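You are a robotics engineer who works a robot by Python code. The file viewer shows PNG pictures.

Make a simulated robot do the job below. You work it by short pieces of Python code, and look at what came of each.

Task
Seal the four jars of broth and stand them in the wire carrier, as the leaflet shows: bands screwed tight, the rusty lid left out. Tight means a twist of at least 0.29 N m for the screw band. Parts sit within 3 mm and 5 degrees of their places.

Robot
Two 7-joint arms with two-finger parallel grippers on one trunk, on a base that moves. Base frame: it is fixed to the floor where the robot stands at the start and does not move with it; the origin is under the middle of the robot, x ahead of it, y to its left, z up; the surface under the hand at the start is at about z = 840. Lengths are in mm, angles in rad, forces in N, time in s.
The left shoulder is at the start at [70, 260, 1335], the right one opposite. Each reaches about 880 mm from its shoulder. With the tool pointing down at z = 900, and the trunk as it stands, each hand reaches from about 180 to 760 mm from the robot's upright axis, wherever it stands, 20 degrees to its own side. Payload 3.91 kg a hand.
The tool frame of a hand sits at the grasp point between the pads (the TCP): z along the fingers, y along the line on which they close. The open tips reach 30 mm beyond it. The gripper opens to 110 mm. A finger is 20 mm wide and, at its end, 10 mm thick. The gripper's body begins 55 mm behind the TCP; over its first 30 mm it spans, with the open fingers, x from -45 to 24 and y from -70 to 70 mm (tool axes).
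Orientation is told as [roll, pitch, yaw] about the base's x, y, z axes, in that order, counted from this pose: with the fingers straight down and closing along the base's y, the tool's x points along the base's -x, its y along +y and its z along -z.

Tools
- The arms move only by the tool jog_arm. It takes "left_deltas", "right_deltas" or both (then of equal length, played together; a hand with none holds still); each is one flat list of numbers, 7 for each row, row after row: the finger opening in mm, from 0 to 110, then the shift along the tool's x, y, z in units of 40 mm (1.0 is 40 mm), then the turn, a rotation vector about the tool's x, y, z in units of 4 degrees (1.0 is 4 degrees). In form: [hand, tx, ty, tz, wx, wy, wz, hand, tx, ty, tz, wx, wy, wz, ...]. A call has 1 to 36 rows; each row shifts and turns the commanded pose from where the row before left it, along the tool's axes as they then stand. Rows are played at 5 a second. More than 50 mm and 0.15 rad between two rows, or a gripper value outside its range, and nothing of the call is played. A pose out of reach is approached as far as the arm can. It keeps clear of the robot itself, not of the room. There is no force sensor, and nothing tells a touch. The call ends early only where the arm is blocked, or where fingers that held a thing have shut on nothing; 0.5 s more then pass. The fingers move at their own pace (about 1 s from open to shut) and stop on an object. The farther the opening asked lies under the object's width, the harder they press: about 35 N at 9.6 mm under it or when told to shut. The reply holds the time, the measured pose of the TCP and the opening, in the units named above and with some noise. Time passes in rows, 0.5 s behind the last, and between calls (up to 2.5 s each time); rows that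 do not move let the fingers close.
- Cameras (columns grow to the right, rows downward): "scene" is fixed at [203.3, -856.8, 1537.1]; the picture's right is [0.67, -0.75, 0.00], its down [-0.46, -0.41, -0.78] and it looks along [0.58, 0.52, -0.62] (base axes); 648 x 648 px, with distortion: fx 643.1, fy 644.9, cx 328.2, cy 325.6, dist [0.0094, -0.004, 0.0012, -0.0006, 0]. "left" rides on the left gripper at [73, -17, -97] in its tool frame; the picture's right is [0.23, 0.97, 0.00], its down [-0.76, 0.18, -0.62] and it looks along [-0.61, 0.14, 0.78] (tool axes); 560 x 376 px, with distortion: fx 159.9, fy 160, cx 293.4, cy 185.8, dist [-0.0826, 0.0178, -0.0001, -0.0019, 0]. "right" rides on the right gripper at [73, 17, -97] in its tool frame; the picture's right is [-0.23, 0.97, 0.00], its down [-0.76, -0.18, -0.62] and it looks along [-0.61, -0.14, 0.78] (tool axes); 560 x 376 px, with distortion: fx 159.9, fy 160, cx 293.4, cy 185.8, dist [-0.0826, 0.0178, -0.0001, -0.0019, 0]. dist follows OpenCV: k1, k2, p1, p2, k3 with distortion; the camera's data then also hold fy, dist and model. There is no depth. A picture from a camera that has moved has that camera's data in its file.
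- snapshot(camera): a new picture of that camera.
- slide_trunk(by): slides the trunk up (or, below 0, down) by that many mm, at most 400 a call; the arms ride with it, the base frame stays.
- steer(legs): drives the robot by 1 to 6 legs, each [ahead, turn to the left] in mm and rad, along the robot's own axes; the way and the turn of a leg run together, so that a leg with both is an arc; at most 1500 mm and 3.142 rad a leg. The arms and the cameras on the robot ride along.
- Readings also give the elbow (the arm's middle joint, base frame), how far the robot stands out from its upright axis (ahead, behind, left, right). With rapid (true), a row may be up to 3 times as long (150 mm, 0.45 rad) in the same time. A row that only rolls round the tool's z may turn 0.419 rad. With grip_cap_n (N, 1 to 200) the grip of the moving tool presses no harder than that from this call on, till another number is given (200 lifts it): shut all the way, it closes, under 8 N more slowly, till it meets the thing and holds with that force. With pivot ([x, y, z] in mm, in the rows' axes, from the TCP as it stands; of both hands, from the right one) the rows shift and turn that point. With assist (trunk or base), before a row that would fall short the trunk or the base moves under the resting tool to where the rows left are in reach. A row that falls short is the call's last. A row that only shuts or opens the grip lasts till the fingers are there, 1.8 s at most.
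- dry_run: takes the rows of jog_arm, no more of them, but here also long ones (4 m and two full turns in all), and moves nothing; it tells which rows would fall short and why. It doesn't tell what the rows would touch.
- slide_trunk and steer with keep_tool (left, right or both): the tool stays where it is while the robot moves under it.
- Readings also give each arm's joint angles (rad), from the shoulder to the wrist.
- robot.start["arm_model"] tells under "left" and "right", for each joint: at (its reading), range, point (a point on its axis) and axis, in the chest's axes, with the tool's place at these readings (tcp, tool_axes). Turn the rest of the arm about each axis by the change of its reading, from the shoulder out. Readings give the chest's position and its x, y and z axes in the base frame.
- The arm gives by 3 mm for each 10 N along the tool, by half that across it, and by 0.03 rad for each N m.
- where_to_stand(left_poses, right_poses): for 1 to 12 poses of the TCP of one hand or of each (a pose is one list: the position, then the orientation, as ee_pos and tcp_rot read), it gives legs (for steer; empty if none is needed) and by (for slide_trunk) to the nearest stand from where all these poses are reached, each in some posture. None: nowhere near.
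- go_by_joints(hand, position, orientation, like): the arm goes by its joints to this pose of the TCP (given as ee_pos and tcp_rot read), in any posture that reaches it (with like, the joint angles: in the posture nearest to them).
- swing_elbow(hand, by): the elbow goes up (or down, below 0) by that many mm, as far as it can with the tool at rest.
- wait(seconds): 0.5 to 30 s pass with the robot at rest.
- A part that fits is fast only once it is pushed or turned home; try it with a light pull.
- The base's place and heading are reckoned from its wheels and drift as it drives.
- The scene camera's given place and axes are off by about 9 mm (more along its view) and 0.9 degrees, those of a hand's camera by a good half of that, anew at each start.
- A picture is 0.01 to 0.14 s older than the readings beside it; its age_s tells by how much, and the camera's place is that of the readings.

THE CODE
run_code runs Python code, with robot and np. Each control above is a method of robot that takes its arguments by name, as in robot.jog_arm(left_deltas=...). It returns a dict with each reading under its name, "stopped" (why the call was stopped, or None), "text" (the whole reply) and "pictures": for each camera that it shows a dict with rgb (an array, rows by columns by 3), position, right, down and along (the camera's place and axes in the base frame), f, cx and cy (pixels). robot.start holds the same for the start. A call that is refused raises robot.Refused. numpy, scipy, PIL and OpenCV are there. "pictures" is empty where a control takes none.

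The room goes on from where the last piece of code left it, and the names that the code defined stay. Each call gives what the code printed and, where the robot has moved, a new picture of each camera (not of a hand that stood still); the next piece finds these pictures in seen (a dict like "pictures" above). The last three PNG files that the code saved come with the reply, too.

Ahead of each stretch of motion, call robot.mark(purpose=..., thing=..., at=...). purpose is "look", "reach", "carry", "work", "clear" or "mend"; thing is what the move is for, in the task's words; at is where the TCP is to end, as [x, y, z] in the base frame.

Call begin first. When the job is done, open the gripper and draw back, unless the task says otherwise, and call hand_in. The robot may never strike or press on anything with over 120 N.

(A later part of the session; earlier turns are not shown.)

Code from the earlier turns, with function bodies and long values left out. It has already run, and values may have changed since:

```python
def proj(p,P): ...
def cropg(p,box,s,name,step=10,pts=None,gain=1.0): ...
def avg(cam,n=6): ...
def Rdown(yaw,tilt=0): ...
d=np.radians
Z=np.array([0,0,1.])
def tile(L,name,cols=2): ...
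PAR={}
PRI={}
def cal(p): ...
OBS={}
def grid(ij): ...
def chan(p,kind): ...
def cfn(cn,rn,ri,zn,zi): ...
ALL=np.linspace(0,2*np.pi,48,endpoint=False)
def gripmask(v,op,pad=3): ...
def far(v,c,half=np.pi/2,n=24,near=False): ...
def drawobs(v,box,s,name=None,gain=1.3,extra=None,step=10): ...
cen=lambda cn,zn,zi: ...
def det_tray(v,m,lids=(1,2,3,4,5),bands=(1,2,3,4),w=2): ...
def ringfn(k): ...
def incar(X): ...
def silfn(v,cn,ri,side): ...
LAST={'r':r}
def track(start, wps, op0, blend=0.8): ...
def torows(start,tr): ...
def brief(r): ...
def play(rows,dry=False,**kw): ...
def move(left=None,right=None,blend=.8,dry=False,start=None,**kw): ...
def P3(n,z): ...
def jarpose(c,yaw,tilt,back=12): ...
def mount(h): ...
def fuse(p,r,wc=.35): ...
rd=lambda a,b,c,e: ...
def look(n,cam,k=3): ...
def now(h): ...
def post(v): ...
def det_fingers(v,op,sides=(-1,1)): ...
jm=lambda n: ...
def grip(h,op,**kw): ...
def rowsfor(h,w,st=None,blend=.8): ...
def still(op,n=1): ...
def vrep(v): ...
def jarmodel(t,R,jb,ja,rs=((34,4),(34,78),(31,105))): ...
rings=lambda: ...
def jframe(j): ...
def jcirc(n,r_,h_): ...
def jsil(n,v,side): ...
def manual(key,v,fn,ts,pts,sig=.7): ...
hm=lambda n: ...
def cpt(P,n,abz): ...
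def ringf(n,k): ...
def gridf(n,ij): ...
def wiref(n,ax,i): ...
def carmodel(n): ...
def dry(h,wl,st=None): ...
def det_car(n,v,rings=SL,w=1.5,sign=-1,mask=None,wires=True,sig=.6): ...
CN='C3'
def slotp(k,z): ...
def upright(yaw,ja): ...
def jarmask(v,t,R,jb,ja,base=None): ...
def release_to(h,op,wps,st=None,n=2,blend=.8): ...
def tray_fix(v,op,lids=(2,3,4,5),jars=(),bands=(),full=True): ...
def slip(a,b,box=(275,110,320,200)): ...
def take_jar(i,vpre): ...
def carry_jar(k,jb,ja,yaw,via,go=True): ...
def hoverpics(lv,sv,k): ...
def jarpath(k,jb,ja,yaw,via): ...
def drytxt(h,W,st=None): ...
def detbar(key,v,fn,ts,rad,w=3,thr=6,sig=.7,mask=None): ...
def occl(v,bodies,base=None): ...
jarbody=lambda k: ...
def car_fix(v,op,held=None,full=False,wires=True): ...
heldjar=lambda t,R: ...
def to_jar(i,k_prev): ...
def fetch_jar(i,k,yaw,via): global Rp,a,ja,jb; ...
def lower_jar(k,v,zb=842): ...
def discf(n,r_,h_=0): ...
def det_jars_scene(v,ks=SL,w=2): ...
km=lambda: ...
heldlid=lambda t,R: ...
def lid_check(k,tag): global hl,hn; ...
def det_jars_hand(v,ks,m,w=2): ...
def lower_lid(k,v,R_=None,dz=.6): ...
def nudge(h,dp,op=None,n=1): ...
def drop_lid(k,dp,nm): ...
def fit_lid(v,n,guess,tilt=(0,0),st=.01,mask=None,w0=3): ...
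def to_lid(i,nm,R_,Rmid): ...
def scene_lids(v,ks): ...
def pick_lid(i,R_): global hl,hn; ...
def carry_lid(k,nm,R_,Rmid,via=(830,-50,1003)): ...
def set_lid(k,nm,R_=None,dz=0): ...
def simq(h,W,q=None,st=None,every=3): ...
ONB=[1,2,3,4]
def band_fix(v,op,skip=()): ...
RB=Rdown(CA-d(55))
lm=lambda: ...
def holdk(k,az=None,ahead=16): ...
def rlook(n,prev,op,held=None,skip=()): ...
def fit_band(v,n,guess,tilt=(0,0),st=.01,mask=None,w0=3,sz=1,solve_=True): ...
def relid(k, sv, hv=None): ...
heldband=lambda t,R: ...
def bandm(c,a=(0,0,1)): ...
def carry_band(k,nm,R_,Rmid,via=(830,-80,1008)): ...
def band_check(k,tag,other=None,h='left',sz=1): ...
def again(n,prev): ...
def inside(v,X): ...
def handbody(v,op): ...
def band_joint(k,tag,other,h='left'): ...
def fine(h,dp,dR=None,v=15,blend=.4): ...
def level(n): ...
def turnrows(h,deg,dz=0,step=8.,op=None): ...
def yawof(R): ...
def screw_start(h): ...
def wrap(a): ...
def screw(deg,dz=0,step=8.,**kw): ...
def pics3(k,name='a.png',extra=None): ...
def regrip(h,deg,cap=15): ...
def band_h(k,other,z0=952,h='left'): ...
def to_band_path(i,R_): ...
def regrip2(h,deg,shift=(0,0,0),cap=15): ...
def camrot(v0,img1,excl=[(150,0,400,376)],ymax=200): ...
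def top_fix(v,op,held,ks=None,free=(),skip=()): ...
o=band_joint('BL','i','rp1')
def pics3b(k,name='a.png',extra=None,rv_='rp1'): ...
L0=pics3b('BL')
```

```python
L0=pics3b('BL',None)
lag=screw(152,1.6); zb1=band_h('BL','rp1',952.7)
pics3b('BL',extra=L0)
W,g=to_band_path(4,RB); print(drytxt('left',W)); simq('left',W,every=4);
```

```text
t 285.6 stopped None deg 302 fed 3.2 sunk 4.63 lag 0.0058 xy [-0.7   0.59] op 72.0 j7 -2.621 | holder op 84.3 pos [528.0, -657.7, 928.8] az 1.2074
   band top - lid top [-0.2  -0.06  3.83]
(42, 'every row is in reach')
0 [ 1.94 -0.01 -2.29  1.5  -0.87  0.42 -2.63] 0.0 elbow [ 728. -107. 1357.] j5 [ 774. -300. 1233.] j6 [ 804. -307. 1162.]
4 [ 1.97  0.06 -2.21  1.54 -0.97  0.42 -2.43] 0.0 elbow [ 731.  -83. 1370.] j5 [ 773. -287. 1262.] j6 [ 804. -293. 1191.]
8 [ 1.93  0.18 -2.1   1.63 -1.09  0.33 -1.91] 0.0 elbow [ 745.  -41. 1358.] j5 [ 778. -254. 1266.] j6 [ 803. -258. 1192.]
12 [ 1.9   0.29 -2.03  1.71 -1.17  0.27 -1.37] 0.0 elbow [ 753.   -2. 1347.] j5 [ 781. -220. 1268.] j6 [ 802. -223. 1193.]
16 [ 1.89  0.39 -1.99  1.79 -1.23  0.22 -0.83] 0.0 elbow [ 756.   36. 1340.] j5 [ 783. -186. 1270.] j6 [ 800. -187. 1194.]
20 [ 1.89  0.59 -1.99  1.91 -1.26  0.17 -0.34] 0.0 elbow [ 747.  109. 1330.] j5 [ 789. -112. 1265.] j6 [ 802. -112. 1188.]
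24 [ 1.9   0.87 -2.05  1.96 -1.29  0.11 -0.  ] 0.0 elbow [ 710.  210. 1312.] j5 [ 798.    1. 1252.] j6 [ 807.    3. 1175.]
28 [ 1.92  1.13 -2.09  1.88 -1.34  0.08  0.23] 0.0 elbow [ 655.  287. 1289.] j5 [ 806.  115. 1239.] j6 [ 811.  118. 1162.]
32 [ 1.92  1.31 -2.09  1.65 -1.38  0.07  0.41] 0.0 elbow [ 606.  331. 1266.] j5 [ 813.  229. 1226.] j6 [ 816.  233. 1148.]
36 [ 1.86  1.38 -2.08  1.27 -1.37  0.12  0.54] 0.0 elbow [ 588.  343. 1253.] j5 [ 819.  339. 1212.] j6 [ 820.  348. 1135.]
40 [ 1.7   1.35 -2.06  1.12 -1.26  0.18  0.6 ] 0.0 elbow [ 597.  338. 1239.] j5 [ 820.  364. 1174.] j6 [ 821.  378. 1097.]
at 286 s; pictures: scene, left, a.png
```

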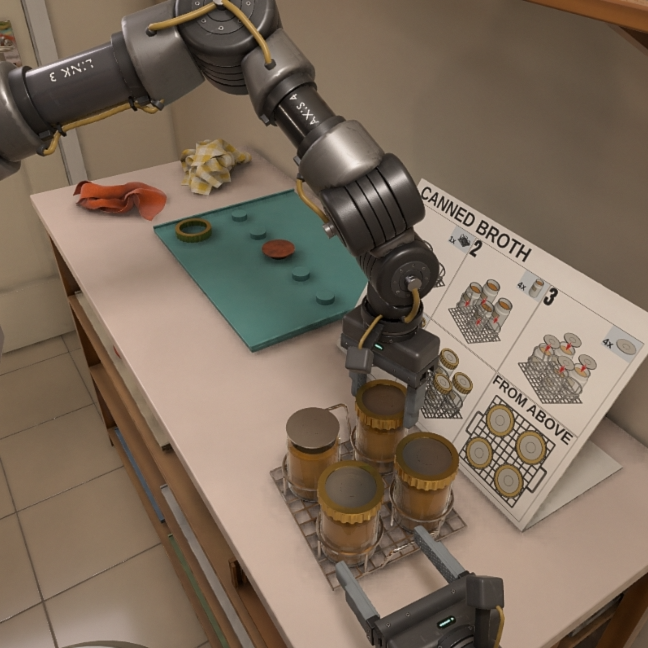

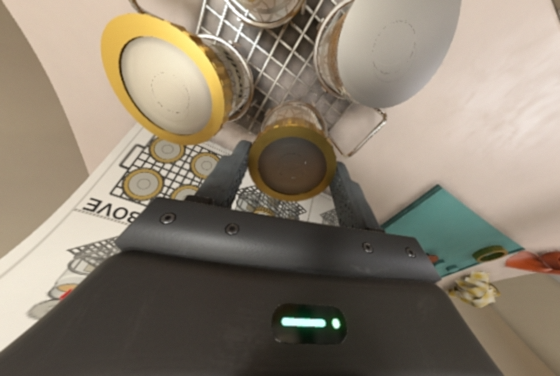

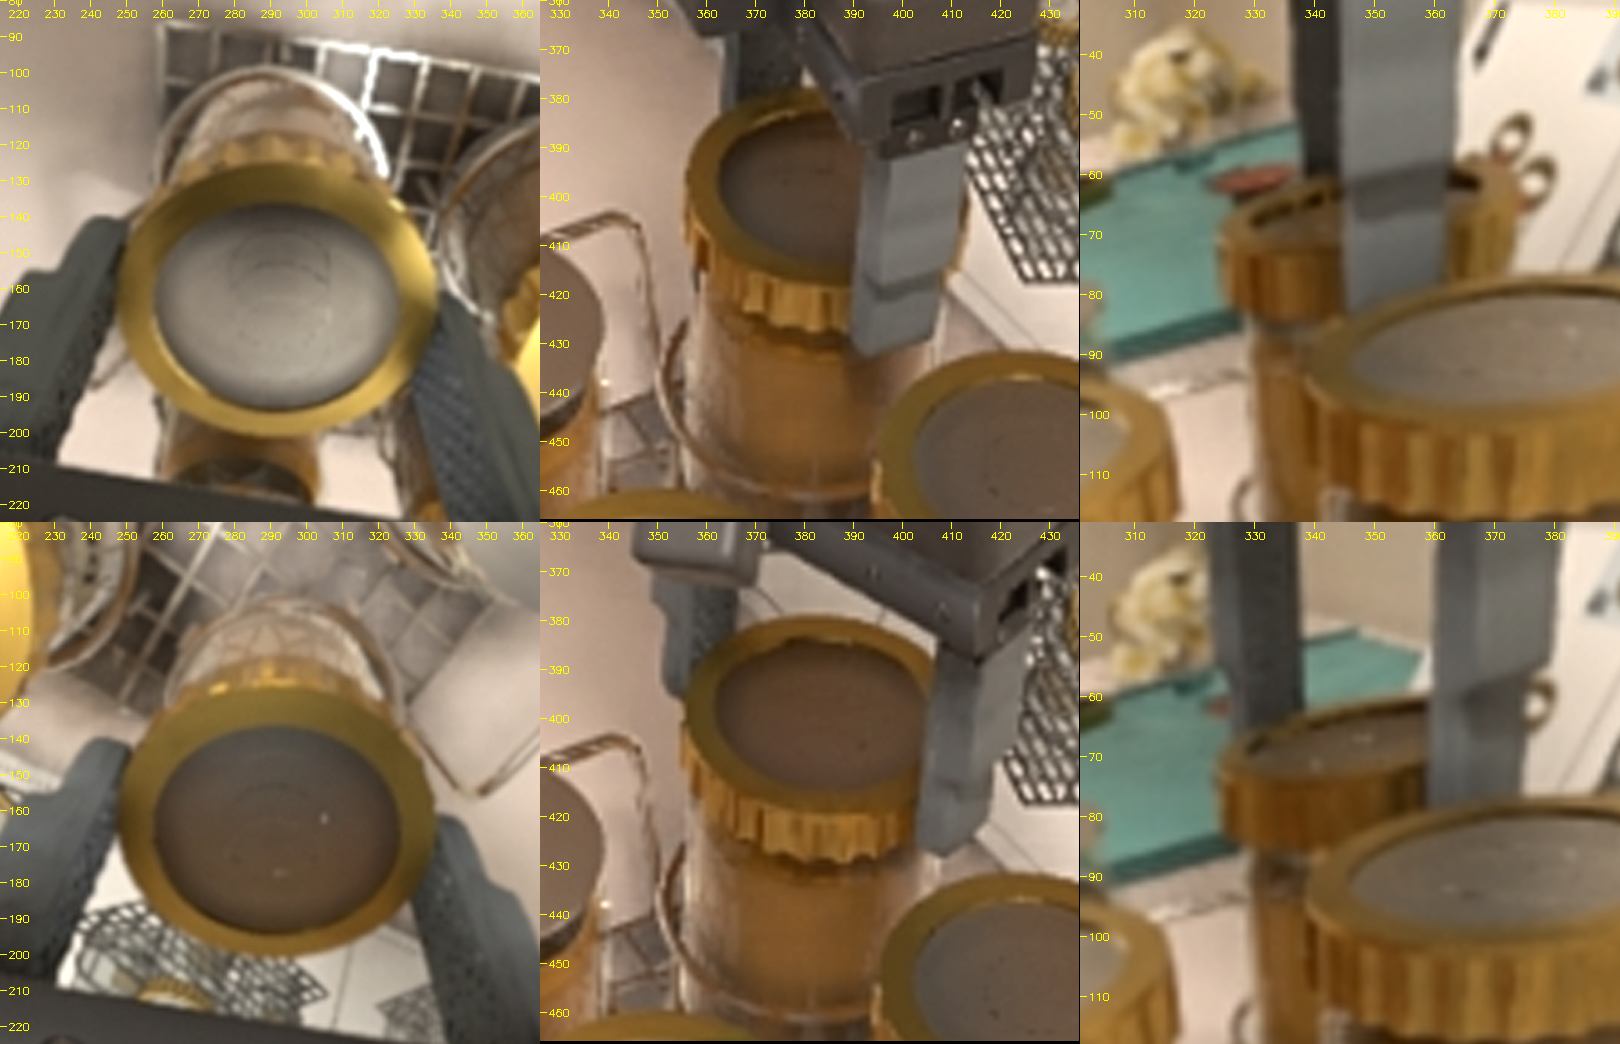

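```python
R4=Rdown(d(-66))
robot.mark(purpose='clear',thing='screw band',at=(now('left')[0]+Z*30).tolist())
play({'left':still(88,2)})
W,g=to_band_path(4,R4)
robot.mark(purpose='reach',thing='screw band',at=g.tolist())
move(left=W)
look('lB4','left'); band_fix('lB4',92,skip=(4,))
o=fit_band('lB4','b4g',P3('B4',862.1),st=.002,mask=gripmask('lB4',92),sz=.2)
print(PAR['b4g'],P3('B4',862.1),post('lB4')[0])
look('sB4','scene')
c,a_=fit_band('sB4','Q_BL',P3('FBL',952.6),st=.003,sz=.3); print('BL',c-slotp('BL',0),a_)
print(relid('FL','sB4')-slotp('FL',0)[:2])
c=proj(cal('sB4'),P3(CN,900))[0].astype(int)
tile([drawobs('lB4',(200,60,400,220),4,None,gain=1.2),drawobs('sB4',(c[0]-110,c[1]-110,c[0]+110,c[1]+105),4,None,extra=[lm(),carmodel(CN)])],'a.png')
```

```text
t 286.3 stopped None chest z 1239.0
  left [691.1, -513.7, 966.8] [0.0, 0.001, 0.007] op 88.1 q [1.937, -0.012, -2.302, 1.497, -0.857, 0.415, -2.621]
  right [528.2, -658.0, 928.7] [-0.026, 1.396, -1.962] op 84.3 q [1.302, 0.752, -2.046, 1.508, 0.141, 0.929, -2.089]
t 295.9 stopped None chest z 1239.8
  left [896.6, 139.8, 908.3] [0.003, -0.005, -1.156] op 92.2 q [1.782, 1.344, -2.183, 1.138, -1.213, 0.211, 0.794]
  right [529.0, -657.8, 928.2] [-0.028, 1.397, -1.961] op 84.3 q [1.302, 0.752, -2.046, 1.506, 0.141, 0.929, -2.089]
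  err left [ 3.15 -1.84  1.11] [-0.0046, -0.0047, -0.004] reading-cam [ 0.08  0.4  -0.29]
lB4 [0.0, 0.0, 0.0, 0.0, 0.0, 0.0] post-read [-0.34 -0.24 -0.29] post-raw [0.63 0.44 0.54]
{}
{'b4g@lB4': 0.26, 'b4gi@lB4': 0.31, 'b4gj@lB4': 0.64}
b4g in hand [ 2.1  -2.45 45.69] normal [-0.005, 0.003, -1.0]
[893.39 140.28 862.3   -0.     0.  ] [893.11 141.4  862.1 ] [896.26 139.56 908.01]
{'Q_BL@sB4': 0.24, 'Q_BLi@sB4': 0.29, 'Q_BLj@sB4': 0.5}
BL [ -0.44  -2.27 952.62] [-0. -0.  1.]
lid shift [-0.17 -0.17]
[ 0.16 -0.93]
at 296 s; pictures: scene, left, a.png
```

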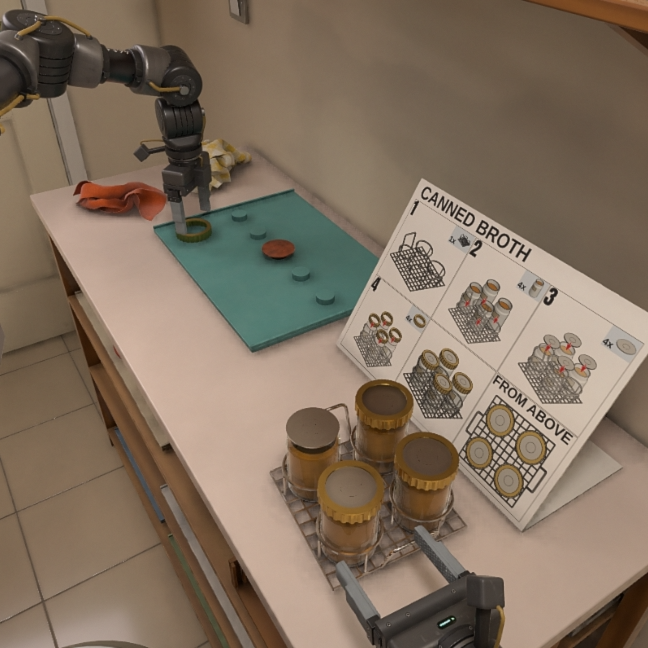

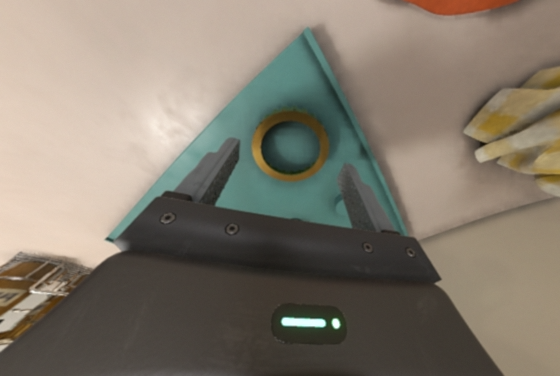

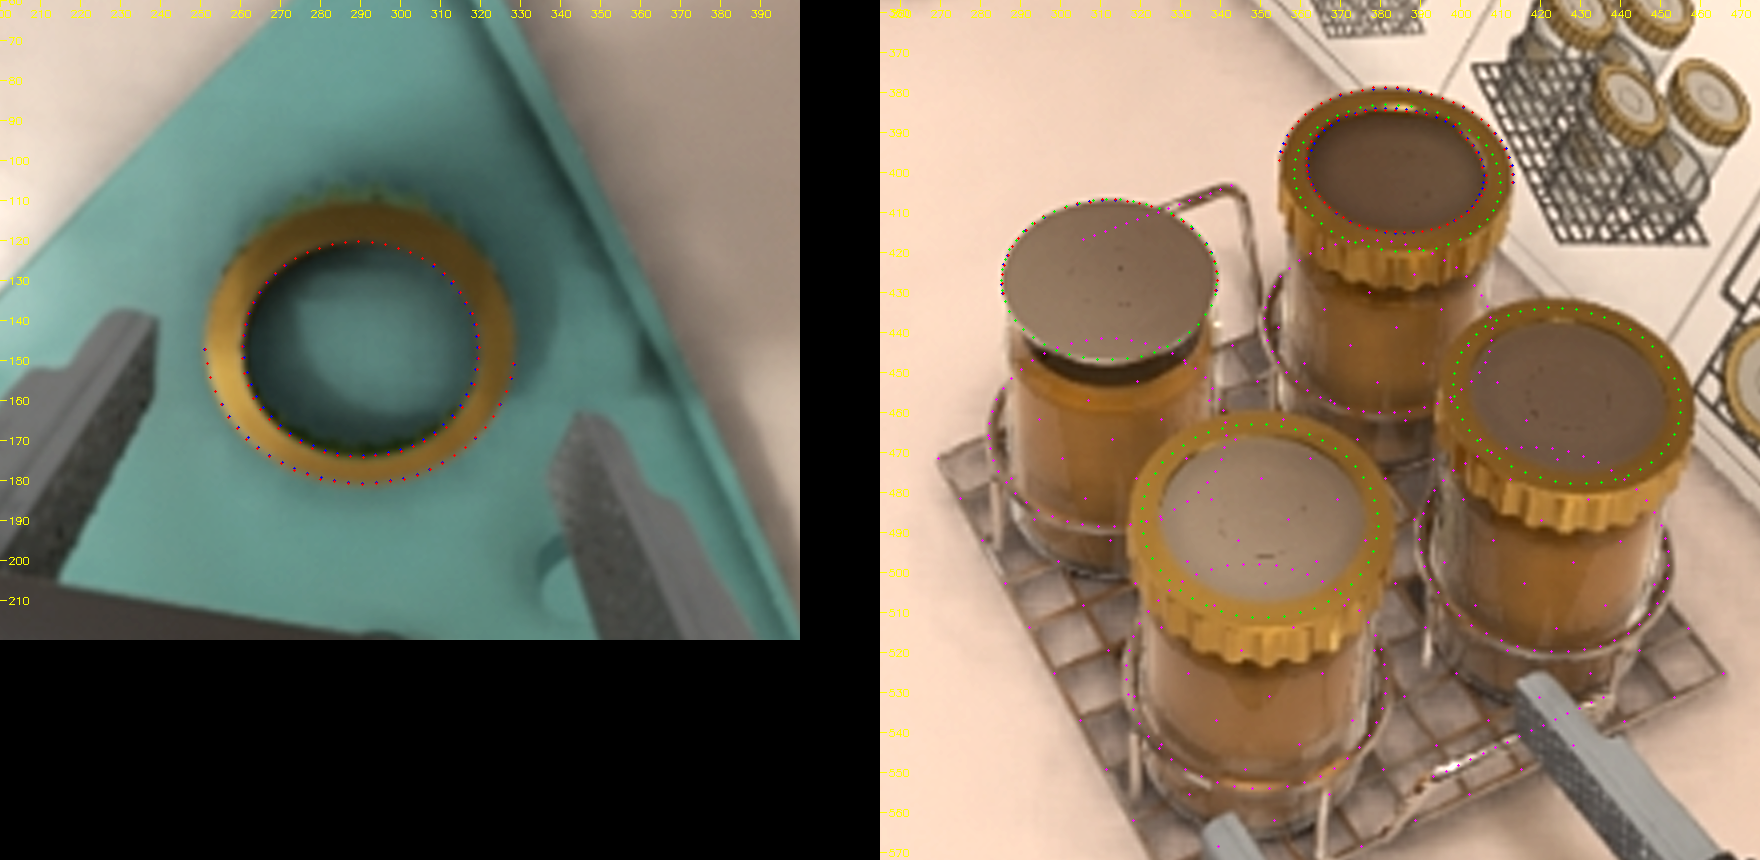

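```python
t,R=now('left'); fine('left',R@(o[0]-[0,0,19.8]),R4@R.T,v=45)
play({'left':still(0,6)},grip_cap_n=15)
look('lB4g','left')
hl,hn=fit_band('lB4g','b4h',PAR['b4g'][:3],st=.004,mask=gripmask('lB4g',75,1),sz=.3)
assert 70<LAST['r']['left_opening']<75 and abs(hl[0])<3 and 15<hl[2]<22.5
ONB.remove(4)
carry_band('FL','screw band',Rdown(d(-62)),Rdown(d(-63)),via=(745,-80,1005))
o=band_check('FL','h'); o=band_joint('FL','h','rp1')
```

```text
t 297.2 stopped None chest z 1239.9
  left [890.7, 140.0, 880.6] [-0.001, 0.003, -1.146] op 92.2 q [1.695, 1.33, -2.182, 1.134, -1.134, 0.225, 0.829]
  right [527.8, -659.2, 927.8] [-0.028, 1.397, -1.961] op 84.3 q [1.302, 0.752, -2.046, 1.506, 0.141, 0.929, -2.089]
  err left [-2.34 -0.33 -1.46] [0.0021, 0.0008, 0.0051] reading-cam [ 0.06 -0.25  0.04]
t 299.7 stopped None chest z 1239.8
  left [890.8, 139.5, 880.7] [-0.001, 0.003, -1.146] op 72.4 q [1.693, 1.33, -2.182, 1.133, -1.136, 0.227, 0.829]
  right [527.8, -659.4, 927.7] [-0.028, 1.397, -1.961] op 84.3 q [1.302, 0.752, -2.046, 1.506, 0.141, 0.929, -2.089]
{'b4h@lB4g': 0.13, 'b4hi@lB4g': 0.37, 'b4hj@lB4g': 0.35}
b4h in hand [ 0.5   0.14 18.28] normal [0.001, 0.0, -1.0]
24 every row is in reach
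t 304.5 stopped None chest z 1239.7
  left [598.1, -476.9, 990.9] [-0.001, 0.004, -1.088] op 72.4 q [1.864, 0.093, -1.934, 1.845, -1.171, 0.197, 2.78]
  right [527.8, -659.6, 927.7] [-0.028, 1.397, -1.961] op 84.3 q [1.302, 0.752, -2.046, 1.506, 0.141, 0.929, -2.089]
  err left [-0.95  2.26  2.69] [0.0015, 0.0025, -0.0065] reading-cam [ 0.17 -0.13  0.07]
lbhFL [0.9147, 0.66, -0.4459, 0.0011, 0.0, 0.0016] post-read [ 1.2   0.75 -0.44] post-raw [ 0.63  1.   -0.63]
{'ringFL@lbhFL': 0.57, 'ringFR@lbhFL': 0.29, 'ringBR@lbhFL': 0.61, 'Q_FR@lbhFL': 0.25, 'Q_FRi@lbhFL': 0.78, 'Q_BLi@lbhFL': 0.35}
{'GhFL@lbhFL': 0.26, 'GhFLi@lbhFL': 0.38, 'GhFLj@lbhFL': 0.66}
GhFL in hand [ 0.65 -0.11 17.78] normal [0.002, 0.001, -1.0]
band top - lid top [-0.29  3.16 23.35] tilt [0.003, -0.001]
{'GhFL@lbhFL': 0.24, 'GhFLi@lbhFL': 0.58, 'GhFLj@lbhFL': 0.73, 'GhFL@obhFL': 0.7, 'GhFLi@obhFL': 0.27, 'FFL@lbhFL': 0.34, 'GhFL@sbhFL': 0.32, 'GhFLi@sbhFL': 0.56}
band top - lid top [ 0.31  0.25 21.21] tilt [0.0, 0.024] in hand [-0.15  0.03 19.45] v [ 1.12 -1.77 -0.8 ]
at 305 s; pictures: scene, left, a.png
```

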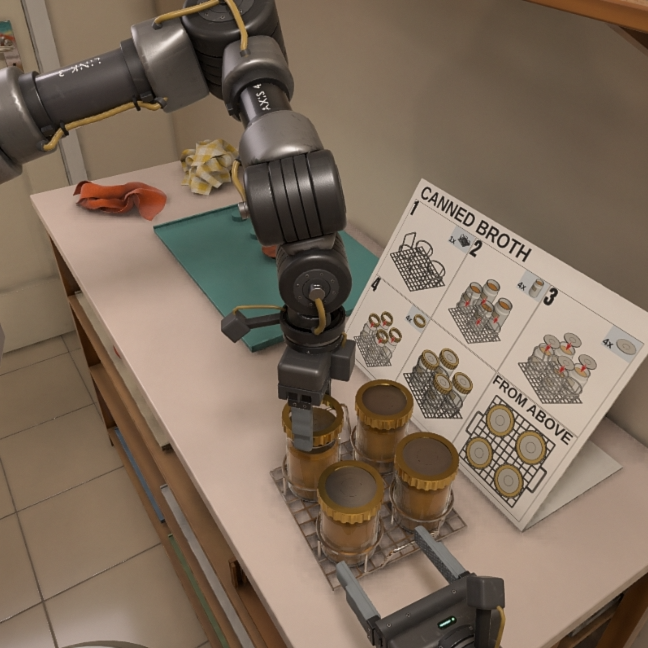

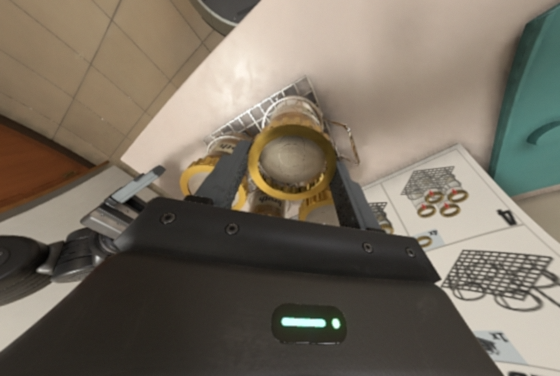

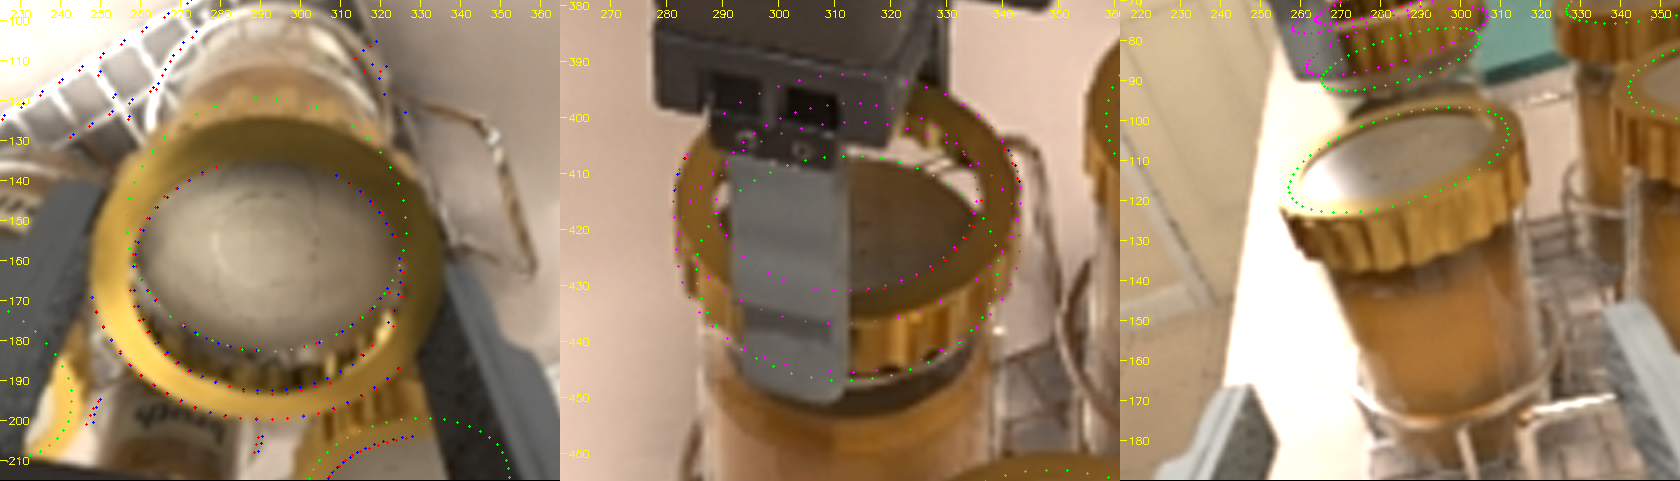

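```python
k='FL'
for q in [q for q in OBS if q[1] in('lbhFL','sbhFL','obhFL')]: OBS.pop(q)
o=band_check('FL','h2'); g1_=PAR['Gh2FL'].copy()
lv,sv='lbh2FL','sbh2FL'
pl=dict(cal(lv)); pl['rgb']=avg('left',8)['rgb']; ps=dict(cal(sv)); ps['rgb']=avg('scene',8)['rgb']; pr=dict(cal('rp1')); pr['rgb']=avg('right',8)['rgb']
ex=[discf('FFL',32.7)(PAR,ALL),bandm(*jframe(g1_)[:2])]
L=[]
for show_ in(0,1):
  for p,b,s in((pl,(240,105,345,210),6),(ps,(272,382,352,462),7.9),(pr,(250,50,320,120),9)):
    L.append(cropg(p,b,s,None,gain=1.4,pts=[np.zeros((0,2))]*2+[proj(p,e) for e in ex] if show_ else None))
tile(L,'a.png',3)
```

```text
lbh2FL [0.9259, 0.622, -0.4657, 0.0011, 0.0, 0.0015] post-read [ 1.2   0.71 -0.46] post-raw [ 0.64  0.96 -0.66]
{'ringFL@lbh2FL': 0.58, 'ringFR@lbh2FL': 0.29, 'ringBR@lbh2FL': 0.57, 'Q_FR@lbh2FL': 0.25, 'Q_FRi@lbh2FL': 0.82, 'Q_BLi@lbh2FL': 0.38}
{'Gh2FL@lbh2FL': 0.26, 'Gh2FLi@lbh2FL': 0.37, 'Gh2FLj@lbh2FL': 0.66}
Gh2FL in hand [ 0.66 -0.11 17.77] normal [0.002, 0.001, -1.0]
band top - lid top [-0.29  3.13 23.33] tilt [0.002, -0.001]
at 305 s; pictures: a.png
```

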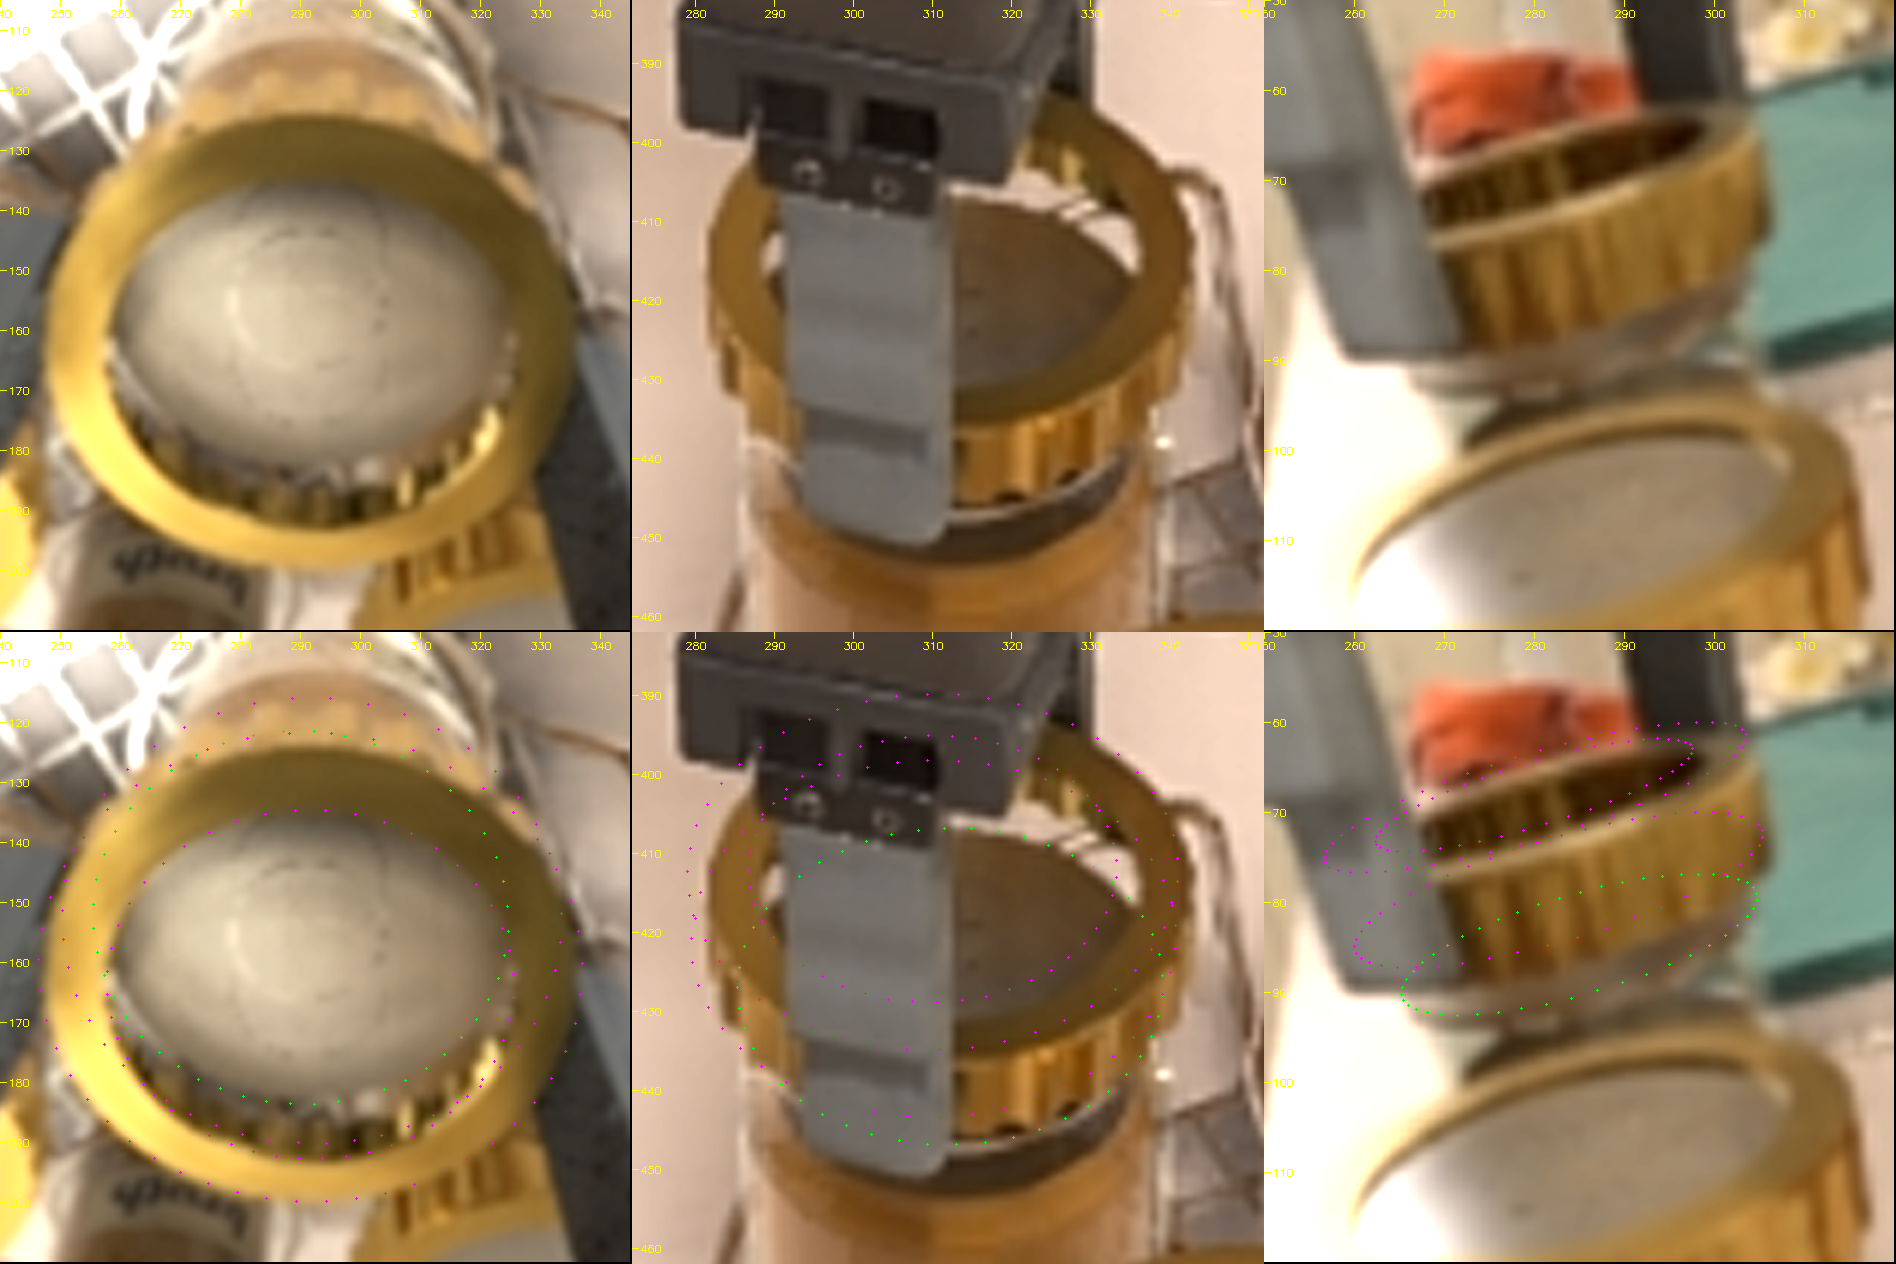

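```python
PRI['Gh2FL'][1][3:]=.003
o=band_joint('FL','h2','rp1'); hl,hn=o
e=PAR['Gh2FL'][:3]-PAR['FFL'][:3]
fine('left',[-e[0]-.1,-e[1]-.1,17-e[2]])
o=band_check('FL','i'); PRI['GiFL'][1][3:]=.003; o=band_joint('FL','i','rp1')
```

```text
{'Gh2FL@lbh2FL': 0.31, 'Gh2FLi@lbh2FL': 0.53, 'Gh2FLj@lbh2FL': 0.77, 'Gh2FL@obh2FL': 1.21, 'Gh2FLi@obh2FL': 0.31, 'FFL@lbh2FL': 0.48, 'Gh2FLi@sbh2FL': 0.38, 'Gh2FL@sbh2FL': 0.34}
band top - lid top [ 0.26  0.15 21.33] tilt [0.003, 0.006] in hand [-0.02 -0.03 19.05] v [ 1.21 -1.96 -1.06]
t 305.6 stopped None chest z 1239.7
  left [597.7, -477.1, 986.9] [-0.001, 0.004, -1.088] op 72.4 q [1.855, 0.091, -1.937, 1.845, -1.169, 0.188, 2.78]
  right [527.8, -659.6, 927.6] [-0.028, 1.397, -1.961] op 84.3 q [1.302, 0.752, -2.046, 1.506, 0.141, 0.929, -2.089]
  err left [-0.19  0.07  0.14] [0.0008, 0.0005, -0.0002] reading-cam [ 0.09 -0.01 -0.12]
lbiFL [0.5606, 0.8945, -0.2849, 0.0009, 0.0005, 0.0021] post-read [ 0.67  1.   -0.48] post-raw [ 0.53  1.21 -0.13]
{'ringFL@lbiFL': 0.5, 'ringFR@lbiFL': 0.26, 'ringBR@lbiFL': 0.75, 'Q_FR@lbiFL': 0.33, 'Q_FRi@lbiFL': 0.84, 'Q_BLi@lbiFL': 0.41}
{'GiFL@lbiFL': 0.23, 'GiFLi@lbiFL': 0.56, 'GiFLj@lbiFL': 0.71}
GiFL in hand [ 0.58 -0.05 17.84] normal [0.002, 0.004, -1.0]
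band top - lid top [-1.15  3.18 19.24] tilt [0.006, -0.0]
{'GiFL@lbiFL': 0.2, 'GiFLi@lbiFL': 0.66, 'GiFLj@lbiFL': 0.65, 'GiFL@obiFL': 0.66, 'GiFLi@obiFL': 0.29, 'FFL@lbiFL': 0.62, 'GiFLi@sbiFL': 1.02}
band top - lid top [-1.5   2.36 17.25] tilt [0.002, 0.006] in hand [ 0.25 -0.09 18.39] v [-0.13  0.39 -1.82]
at 306 s; pictures: scene, left, a.png
```

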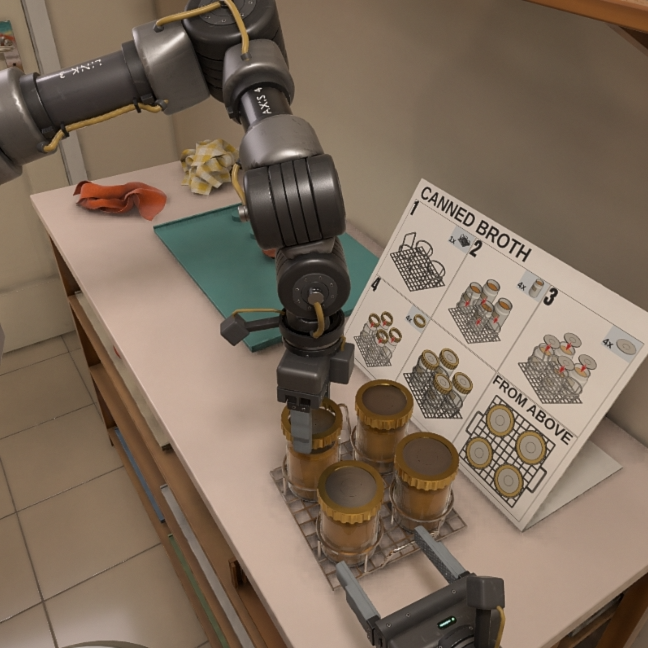

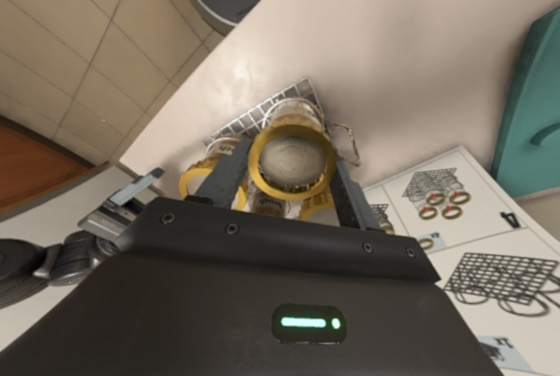

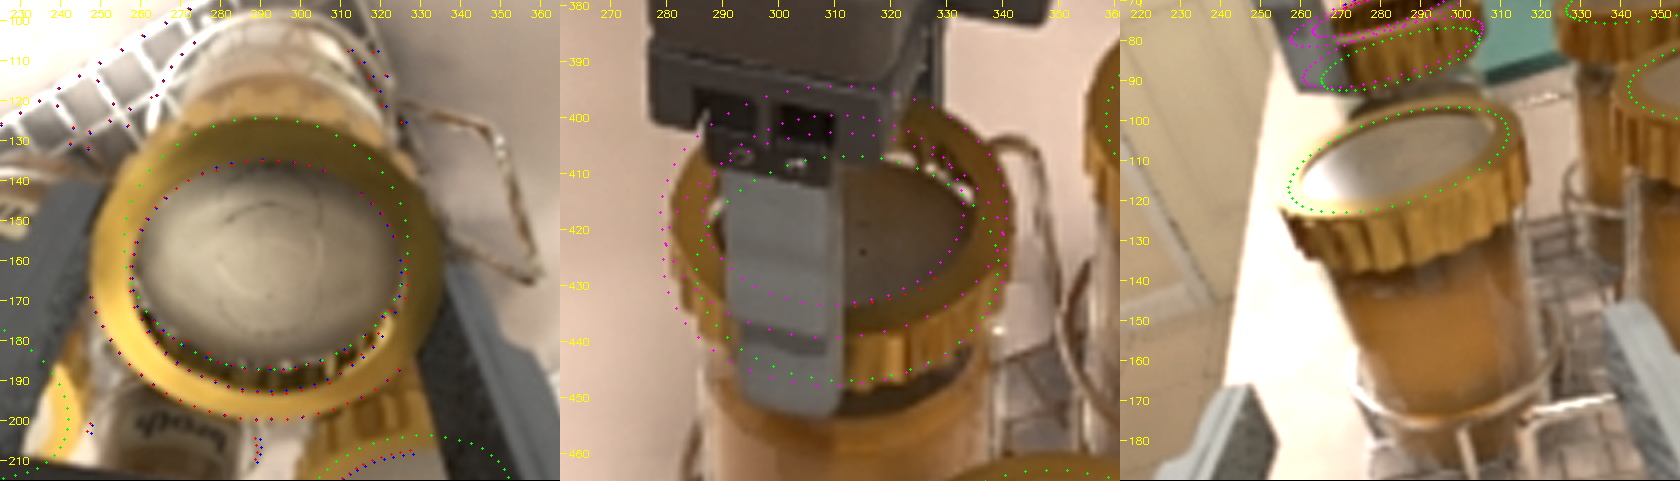

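```python
PAR['v_lbiFL'][:]=PAR['v_lbh2FL']; PRI['v_lbiFL'][0][:]=PAR['v_lbh2FL']
for q in [q for q in OBS if q[1] in('lbiFL','sbiFL','obiFL')]: OBS.pop(q)
top_fix('lbiFL',74,heldband,skip=('FL',))
PAR['v_lbiFL'][:]=PAR['v_lbh2FL']
t,R=post('lbiFL'); fit_band('lbiFL','GiFL',t+R@hl,(0,0),st=.003,mask=gripmask('lbiFL',75,1),w0=2)
o=band_joint('FL','i','rp1')
```

```text
lbiFL [0.7447, -0.2476, -0.3106, 0.0038, 0.0018, 0.0026] post-read [ 0.77  0.15 -0.72] post-raw [ 0.63  0.36 -0.37]
{'ringFL@lbiFL': 0.69, 'ringFR@lbiFL': 0.36, 'ringBR@lbiFL': 0.88, 'Q_FR@lbiFL': 0.43, 'Q_FRi@lbiFL': 0.62, 'Q_BLi@lbiFL': 0.25}
{'GiFL@lbiFL': 0.22, 'GiFLi@lbiFL': 0.42, 'GiFLj@lbiFL': 0.59}
GiFL in hand [ 0.16 -0.23 18.43] normal [0.006, -0.001, -1.0]
{'GiFL@lbiFL': 0.26, 'GiFLi@lbiFL': 0.44, 'GiFLj@lbiFL': 0.54, 'GiFL@obiFL': 0.71, 'GiFLi@obiFL': 0.5, 'GiFL@sbiFL': 0.86, 'GiFLi@sbiFL': 0.92, 'FFL@lbiFL': 0.71}
band top - lid top [-1.17  1.59 17.16] tilt [0.0, 0.001] in hand [-0.03 -0.25 18.53] v [ 0.47 -0.42 -1.48]
at 306 s; pictures: a.png
```

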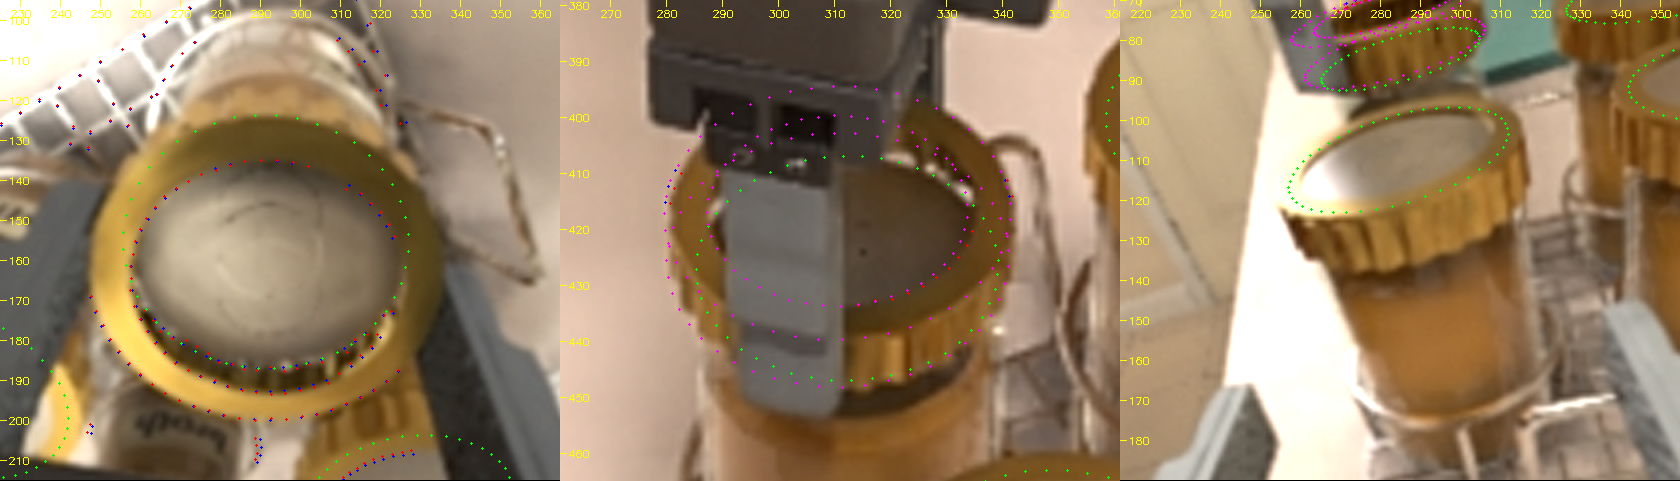

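```python
lv,sv='lbiFL','sbiFL'
pl=dict(cal(lv)); pl['rgb']=avg('left',8)['rgb']; ps=dict(cal(sv)); ps['rgb']=avg('scene',8)['rgb']; pr=dict(cal('rp1')); pr['rgb']=avg('right',8)['rgb']
g1_=np.r_[PAR['FFL'][:3]+[-.8,1.0,17.1],0,0]
ex=[discf('FFL',32.7)(PAR,ALL),bandm(*jframe(g1_)[:2])]
L=[]
for show_ in(0,1):
  for p,b,s in((pl,(240,105,345,210),6),(ps,(272,382,352,462),7.9),(pr,(250,50,320,120),9)):
    L.append(cropg(p,b,s,None,gain=1.4,pts=[np.zeros((0,2))]*2+[proj(p,e) for e in ex] if show_ else None))
tile(L,'a.png',3)
```

```text
at 306 s; pictures: a.png
```

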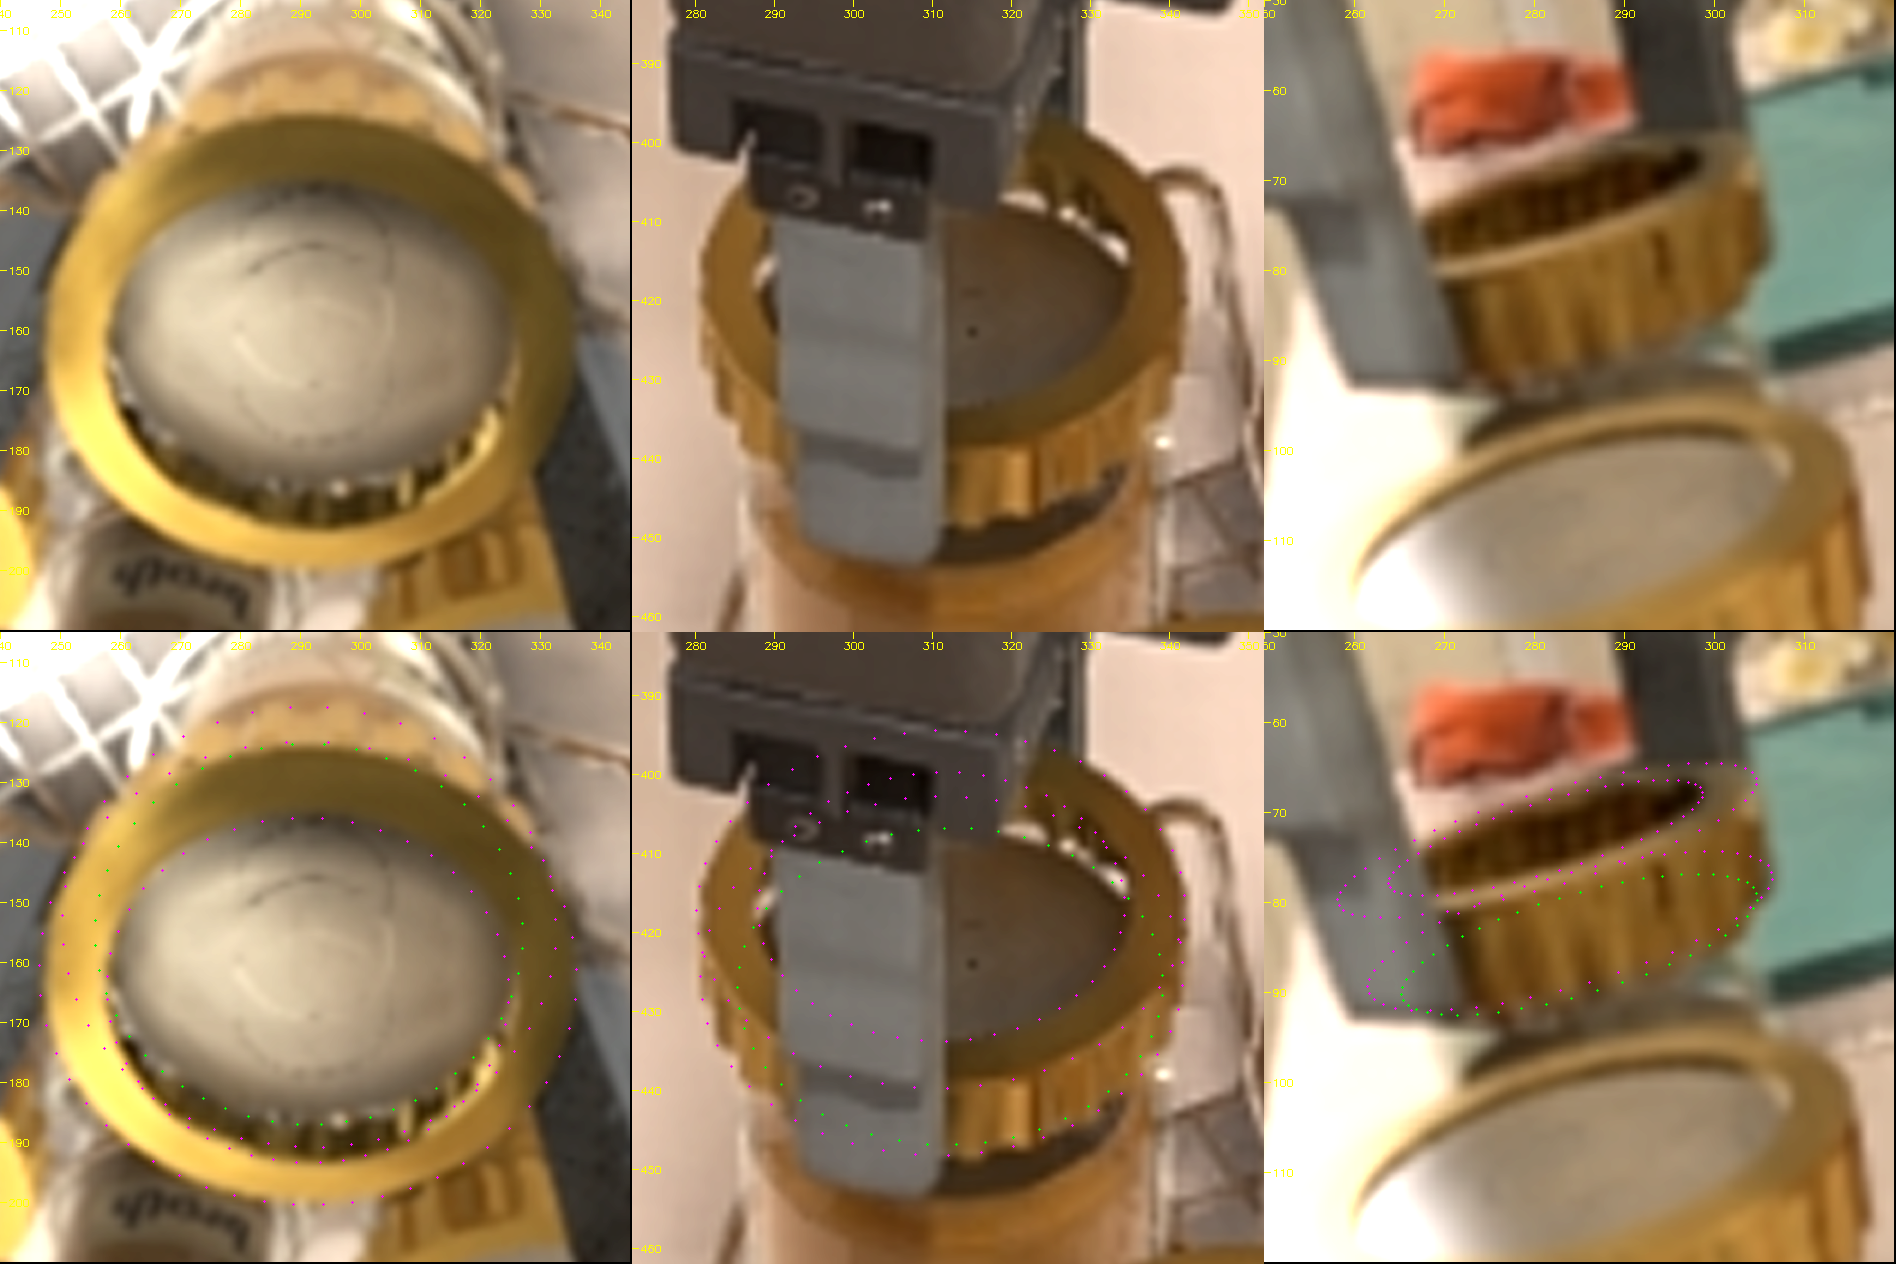

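```python
t,R=now('left')
move(left=[dict(p=t+[.7,-.85,-2],v=10),dict(p=t+[.7,-.85,-12.6],v=12)],blend=.4)
zb=band_h('FL','rp1',957); L0=pics3b('FL')
```

```text
t 307.2 stopped None chest z 1240.0
  left [599.1, -478.4, 975.3] [-0.001, 0.004, -1.088] op 72.4 q [1.834, 0.084, -1.946, 1.829, -1.164, 0.171, 2.77]
  right [527.3, -659.2, 928.0] [-0.022, 1.397, -1.959] op 84.3 q [1.302, 0.752, -2.046, 1.506, 0.141, 0.929, -2.089]
  err left [ 0.41 -0.78  1.67] [0.0001, -0.0004, -0.0009] reading-cam [0.25 0.4  0.55]
   band top - lid top [-0.41  0.34  6.98]
at 307 s; pictures: scene, left, a.png
```

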